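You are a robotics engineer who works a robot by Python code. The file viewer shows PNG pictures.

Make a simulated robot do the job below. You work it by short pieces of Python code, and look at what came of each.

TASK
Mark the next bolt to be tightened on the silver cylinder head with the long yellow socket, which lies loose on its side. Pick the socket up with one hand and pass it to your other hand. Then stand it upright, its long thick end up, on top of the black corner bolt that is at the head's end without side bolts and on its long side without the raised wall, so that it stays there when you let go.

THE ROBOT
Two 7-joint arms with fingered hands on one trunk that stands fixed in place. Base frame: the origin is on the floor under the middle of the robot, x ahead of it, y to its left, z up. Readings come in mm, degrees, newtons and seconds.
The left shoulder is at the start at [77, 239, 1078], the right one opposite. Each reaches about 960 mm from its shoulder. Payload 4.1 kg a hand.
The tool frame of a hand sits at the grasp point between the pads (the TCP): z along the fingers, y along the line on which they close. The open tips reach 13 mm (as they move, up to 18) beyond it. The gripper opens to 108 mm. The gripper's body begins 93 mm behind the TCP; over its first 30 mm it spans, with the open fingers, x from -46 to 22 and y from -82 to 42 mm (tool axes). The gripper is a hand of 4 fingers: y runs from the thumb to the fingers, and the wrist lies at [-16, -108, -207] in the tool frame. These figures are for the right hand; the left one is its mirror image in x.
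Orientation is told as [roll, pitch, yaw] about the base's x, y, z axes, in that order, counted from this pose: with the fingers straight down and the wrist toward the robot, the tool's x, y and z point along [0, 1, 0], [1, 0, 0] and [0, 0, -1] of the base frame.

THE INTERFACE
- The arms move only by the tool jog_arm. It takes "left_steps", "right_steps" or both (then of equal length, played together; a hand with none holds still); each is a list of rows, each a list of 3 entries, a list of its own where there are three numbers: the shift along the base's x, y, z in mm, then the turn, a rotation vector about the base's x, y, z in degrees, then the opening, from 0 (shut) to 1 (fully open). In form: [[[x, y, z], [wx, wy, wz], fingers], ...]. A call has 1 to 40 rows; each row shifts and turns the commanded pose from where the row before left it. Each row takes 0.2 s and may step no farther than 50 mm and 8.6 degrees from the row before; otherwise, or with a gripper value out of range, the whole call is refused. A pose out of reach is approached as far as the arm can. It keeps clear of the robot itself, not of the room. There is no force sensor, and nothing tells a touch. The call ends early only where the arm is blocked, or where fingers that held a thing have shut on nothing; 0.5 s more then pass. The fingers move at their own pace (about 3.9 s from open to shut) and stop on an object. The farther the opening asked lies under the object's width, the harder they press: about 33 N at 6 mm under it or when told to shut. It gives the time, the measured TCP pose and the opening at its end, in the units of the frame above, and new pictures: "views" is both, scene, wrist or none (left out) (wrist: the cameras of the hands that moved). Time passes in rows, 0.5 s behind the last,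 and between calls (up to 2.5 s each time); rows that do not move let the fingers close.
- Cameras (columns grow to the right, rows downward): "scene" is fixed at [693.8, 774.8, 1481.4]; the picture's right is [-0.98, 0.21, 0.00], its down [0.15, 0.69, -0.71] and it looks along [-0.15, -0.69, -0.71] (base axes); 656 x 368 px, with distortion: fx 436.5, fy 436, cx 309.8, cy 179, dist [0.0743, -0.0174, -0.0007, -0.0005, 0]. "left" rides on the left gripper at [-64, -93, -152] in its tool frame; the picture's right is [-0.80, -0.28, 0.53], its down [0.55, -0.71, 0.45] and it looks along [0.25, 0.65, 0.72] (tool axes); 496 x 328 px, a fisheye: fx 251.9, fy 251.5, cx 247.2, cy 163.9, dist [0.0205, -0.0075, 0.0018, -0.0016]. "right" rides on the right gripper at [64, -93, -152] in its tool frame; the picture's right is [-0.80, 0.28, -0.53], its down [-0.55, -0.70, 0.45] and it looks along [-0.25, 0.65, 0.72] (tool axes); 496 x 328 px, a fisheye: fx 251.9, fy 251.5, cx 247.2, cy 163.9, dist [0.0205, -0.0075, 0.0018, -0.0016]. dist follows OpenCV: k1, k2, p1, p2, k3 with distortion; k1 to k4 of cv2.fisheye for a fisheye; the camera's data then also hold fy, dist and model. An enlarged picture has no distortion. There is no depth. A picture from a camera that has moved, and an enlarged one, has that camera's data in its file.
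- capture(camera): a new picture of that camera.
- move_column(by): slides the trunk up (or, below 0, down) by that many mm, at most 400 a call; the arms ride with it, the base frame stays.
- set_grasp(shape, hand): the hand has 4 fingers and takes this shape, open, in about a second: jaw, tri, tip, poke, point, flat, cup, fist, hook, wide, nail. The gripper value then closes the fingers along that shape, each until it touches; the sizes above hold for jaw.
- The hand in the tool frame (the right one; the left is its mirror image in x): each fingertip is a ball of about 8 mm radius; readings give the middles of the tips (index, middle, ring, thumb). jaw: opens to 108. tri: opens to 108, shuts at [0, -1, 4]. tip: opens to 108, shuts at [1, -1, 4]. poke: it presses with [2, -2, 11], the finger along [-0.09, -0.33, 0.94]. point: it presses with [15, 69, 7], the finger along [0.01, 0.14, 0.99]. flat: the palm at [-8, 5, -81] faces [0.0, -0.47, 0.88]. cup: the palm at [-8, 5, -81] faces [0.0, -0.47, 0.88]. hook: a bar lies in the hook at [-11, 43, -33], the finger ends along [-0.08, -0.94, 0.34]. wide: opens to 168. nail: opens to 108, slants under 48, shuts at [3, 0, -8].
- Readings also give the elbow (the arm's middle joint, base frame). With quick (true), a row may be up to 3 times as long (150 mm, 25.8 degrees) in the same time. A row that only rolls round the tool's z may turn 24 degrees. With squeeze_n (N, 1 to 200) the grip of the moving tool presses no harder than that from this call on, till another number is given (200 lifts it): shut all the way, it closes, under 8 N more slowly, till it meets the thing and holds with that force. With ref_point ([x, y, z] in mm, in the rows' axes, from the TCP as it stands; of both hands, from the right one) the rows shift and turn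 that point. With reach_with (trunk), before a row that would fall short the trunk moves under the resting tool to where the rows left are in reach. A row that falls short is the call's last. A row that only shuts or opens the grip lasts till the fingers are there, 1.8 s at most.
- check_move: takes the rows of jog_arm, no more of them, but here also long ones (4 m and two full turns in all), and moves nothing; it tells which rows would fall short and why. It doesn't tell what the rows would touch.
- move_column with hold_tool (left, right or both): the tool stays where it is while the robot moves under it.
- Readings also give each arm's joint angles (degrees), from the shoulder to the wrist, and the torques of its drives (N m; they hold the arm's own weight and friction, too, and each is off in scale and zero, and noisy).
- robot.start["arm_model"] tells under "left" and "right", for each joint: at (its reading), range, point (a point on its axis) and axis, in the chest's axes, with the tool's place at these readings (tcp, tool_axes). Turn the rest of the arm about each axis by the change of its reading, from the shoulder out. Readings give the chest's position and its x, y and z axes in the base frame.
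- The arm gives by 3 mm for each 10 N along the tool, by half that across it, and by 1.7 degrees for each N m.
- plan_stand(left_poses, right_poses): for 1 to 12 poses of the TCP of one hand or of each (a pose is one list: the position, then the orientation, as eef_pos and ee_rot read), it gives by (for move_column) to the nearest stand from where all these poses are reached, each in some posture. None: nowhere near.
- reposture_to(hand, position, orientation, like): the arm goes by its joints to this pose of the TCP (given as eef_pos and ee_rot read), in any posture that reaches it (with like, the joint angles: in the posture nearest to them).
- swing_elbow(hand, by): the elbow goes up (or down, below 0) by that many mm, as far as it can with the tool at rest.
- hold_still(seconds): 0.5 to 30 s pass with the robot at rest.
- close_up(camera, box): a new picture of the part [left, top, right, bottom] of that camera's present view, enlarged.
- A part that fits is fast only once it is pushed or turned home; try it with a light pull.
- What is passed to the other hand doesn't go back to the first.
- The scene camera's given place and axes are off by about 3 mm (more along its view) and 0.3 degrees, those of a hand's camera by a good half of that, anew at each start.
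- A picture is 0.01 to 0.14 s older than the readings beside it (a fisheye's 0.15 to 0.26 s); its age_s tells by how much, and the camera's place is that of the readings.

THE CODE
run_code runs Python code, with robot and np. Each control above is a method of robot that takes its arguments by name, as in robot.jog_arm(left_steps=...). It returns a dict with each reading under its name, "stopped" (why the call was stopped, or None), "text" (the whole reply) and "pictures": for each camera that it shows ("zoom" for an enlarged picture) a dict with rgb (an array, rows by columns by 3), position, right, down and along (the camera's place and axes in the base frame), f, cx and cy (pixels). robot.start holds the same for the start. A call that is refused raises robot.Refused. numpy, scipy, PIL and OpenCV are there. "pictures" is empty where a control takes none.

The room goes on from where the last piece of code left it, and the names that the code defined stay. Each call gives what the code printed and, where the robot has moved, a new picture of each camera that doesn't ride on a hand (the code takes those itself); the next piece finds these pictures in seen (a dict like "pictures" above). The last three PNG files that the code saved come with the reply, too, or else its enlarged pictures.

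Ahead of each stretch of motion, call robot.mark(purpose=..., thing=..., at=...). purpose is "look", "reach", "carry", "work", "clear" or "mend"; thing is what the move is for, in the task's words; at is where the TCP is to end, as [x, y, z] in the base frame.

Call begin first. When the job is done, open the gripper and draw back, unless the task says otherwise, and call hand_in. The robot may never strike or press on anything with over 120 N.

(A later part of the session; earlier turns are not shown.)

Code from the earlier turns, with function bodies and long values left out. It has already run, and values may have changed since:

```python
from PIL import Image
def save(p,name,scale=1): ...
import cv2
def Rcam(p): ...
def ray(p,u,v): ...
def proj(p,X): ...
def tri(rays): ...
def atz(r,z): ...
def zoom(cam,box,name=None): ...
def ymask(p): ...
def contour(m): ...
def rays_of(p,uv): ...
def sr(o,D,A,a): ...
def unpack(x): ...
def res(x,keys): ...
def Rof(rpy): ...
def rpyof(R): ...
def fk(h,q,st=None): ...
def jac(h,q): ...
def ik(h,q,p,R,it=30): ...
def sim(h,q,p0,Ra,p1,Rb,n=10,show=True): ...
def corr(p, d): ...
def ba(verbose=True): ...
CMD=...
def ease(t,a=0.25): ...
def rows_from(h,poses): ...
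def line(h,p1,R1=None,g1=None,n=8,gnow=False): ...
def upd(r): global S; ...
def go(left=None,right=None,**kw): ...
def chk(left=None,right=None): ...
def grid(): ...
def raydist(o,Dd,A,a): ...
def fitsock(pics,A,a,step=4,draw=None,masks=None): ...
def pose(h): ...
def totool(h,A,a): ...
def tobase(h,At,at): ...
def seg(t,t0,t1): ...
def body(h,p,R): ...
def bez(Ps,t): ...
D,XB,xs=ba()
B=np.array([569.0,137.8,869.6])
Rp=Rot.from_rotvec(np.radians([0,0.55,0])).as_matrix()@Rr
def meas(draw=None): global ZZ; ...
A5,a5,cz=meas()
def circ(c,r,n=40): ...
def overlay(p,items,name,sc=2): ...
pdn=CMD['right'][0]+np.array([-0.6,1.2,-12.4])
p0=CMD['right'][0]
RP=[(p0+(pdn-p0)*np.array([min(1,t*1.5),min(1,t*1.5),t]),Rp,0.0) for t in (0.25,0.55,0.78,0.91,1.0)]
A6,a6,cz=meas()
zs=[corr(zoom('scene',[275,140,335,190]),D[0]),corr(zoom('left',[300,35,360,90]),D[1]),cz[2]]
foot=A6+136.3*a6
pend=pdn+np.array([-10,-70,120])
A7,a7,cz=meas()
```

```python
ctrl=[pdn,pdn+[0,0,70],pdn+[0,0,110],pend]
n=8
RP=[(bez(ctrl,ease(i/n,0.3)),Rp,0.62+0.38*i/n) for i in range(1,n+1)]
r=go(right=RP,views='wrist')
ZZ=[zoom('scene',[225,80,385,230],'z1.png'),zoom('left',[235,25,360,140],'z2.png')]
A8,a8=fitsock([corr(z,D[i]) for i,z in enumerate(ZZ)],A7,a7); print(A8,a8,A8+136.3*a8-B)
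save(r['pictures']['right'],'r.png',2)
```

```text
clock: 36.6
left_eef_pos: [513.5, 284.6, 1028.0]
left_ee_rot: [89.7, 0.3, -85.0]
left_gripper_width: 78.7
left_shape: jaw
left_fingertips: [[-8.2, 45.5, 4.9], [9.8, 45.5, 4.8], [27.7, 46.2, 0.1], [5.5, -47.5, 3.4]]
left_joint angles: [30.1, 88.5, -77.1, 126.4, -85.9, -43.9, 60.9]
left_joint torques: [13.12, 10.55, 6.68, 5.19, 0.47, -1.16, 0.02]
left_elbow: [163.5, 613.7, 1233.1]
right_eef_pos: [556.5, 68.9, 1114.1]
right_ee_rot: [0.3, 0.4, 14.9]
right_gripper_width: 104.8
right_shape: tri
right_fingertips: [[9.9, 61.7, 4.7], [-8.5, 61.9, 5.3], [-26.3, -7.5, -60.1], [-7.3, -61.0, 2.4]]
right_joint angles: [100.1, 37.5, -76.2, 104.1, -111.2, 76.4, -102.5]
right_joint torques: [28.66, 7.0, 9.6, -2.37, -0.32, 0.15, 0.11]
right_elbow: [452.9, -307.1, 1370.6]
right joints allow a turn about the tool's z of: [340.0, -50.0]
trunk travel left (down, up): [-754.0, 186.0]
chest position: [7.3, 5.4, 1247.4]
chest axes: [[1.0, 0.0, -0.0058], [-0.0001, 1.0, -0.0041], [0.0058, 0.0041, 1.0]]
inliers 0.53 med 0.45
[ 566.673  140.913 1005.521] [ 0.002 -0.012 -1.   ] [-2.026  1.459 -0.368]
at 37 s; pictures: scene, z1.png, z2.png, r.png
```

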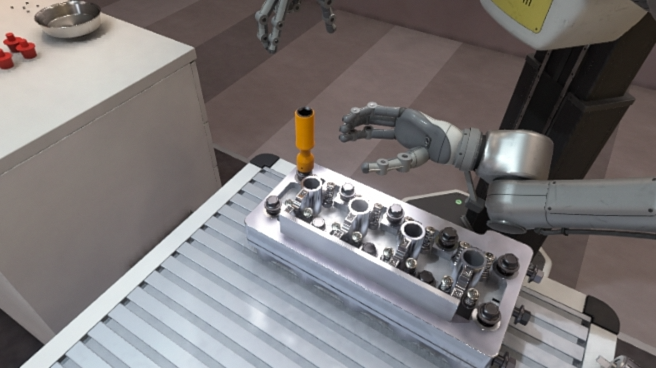

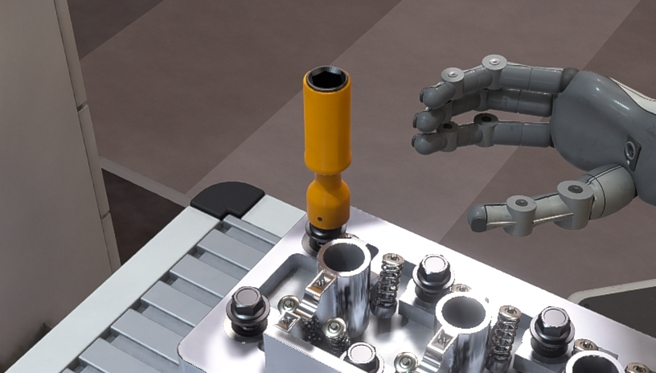

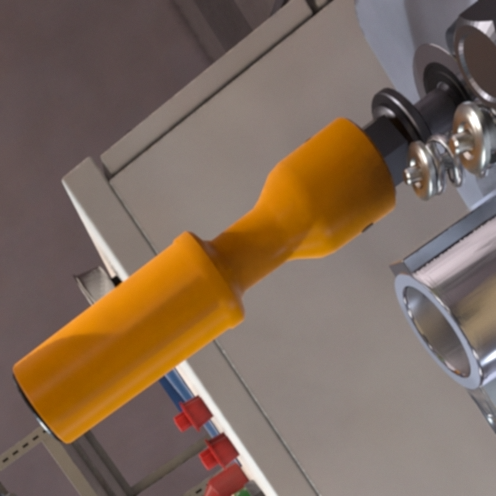

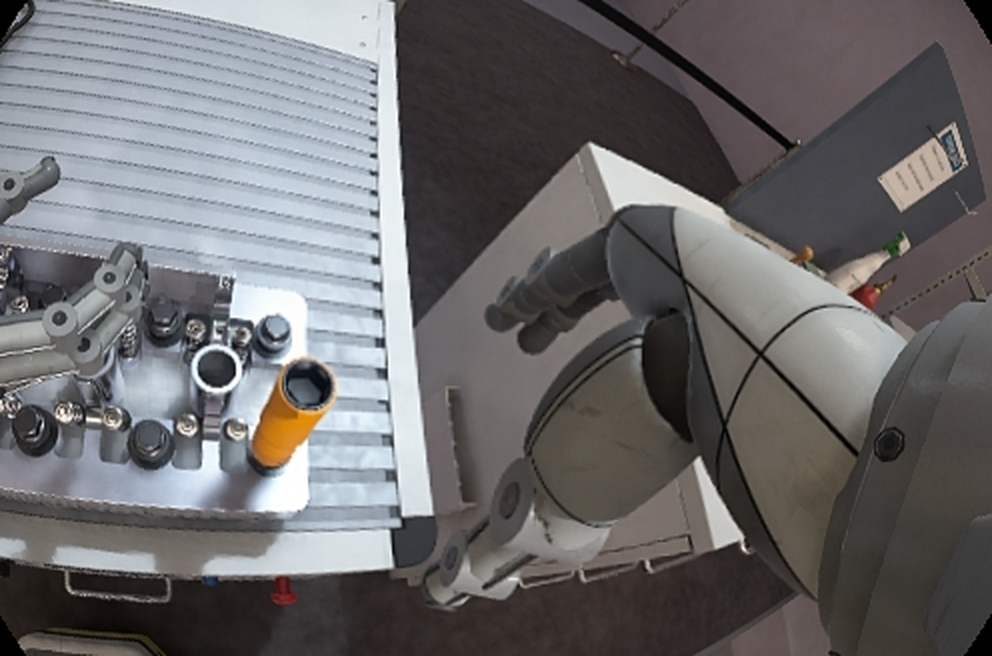

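Request:
hand_in()

```text
Handed in.
```

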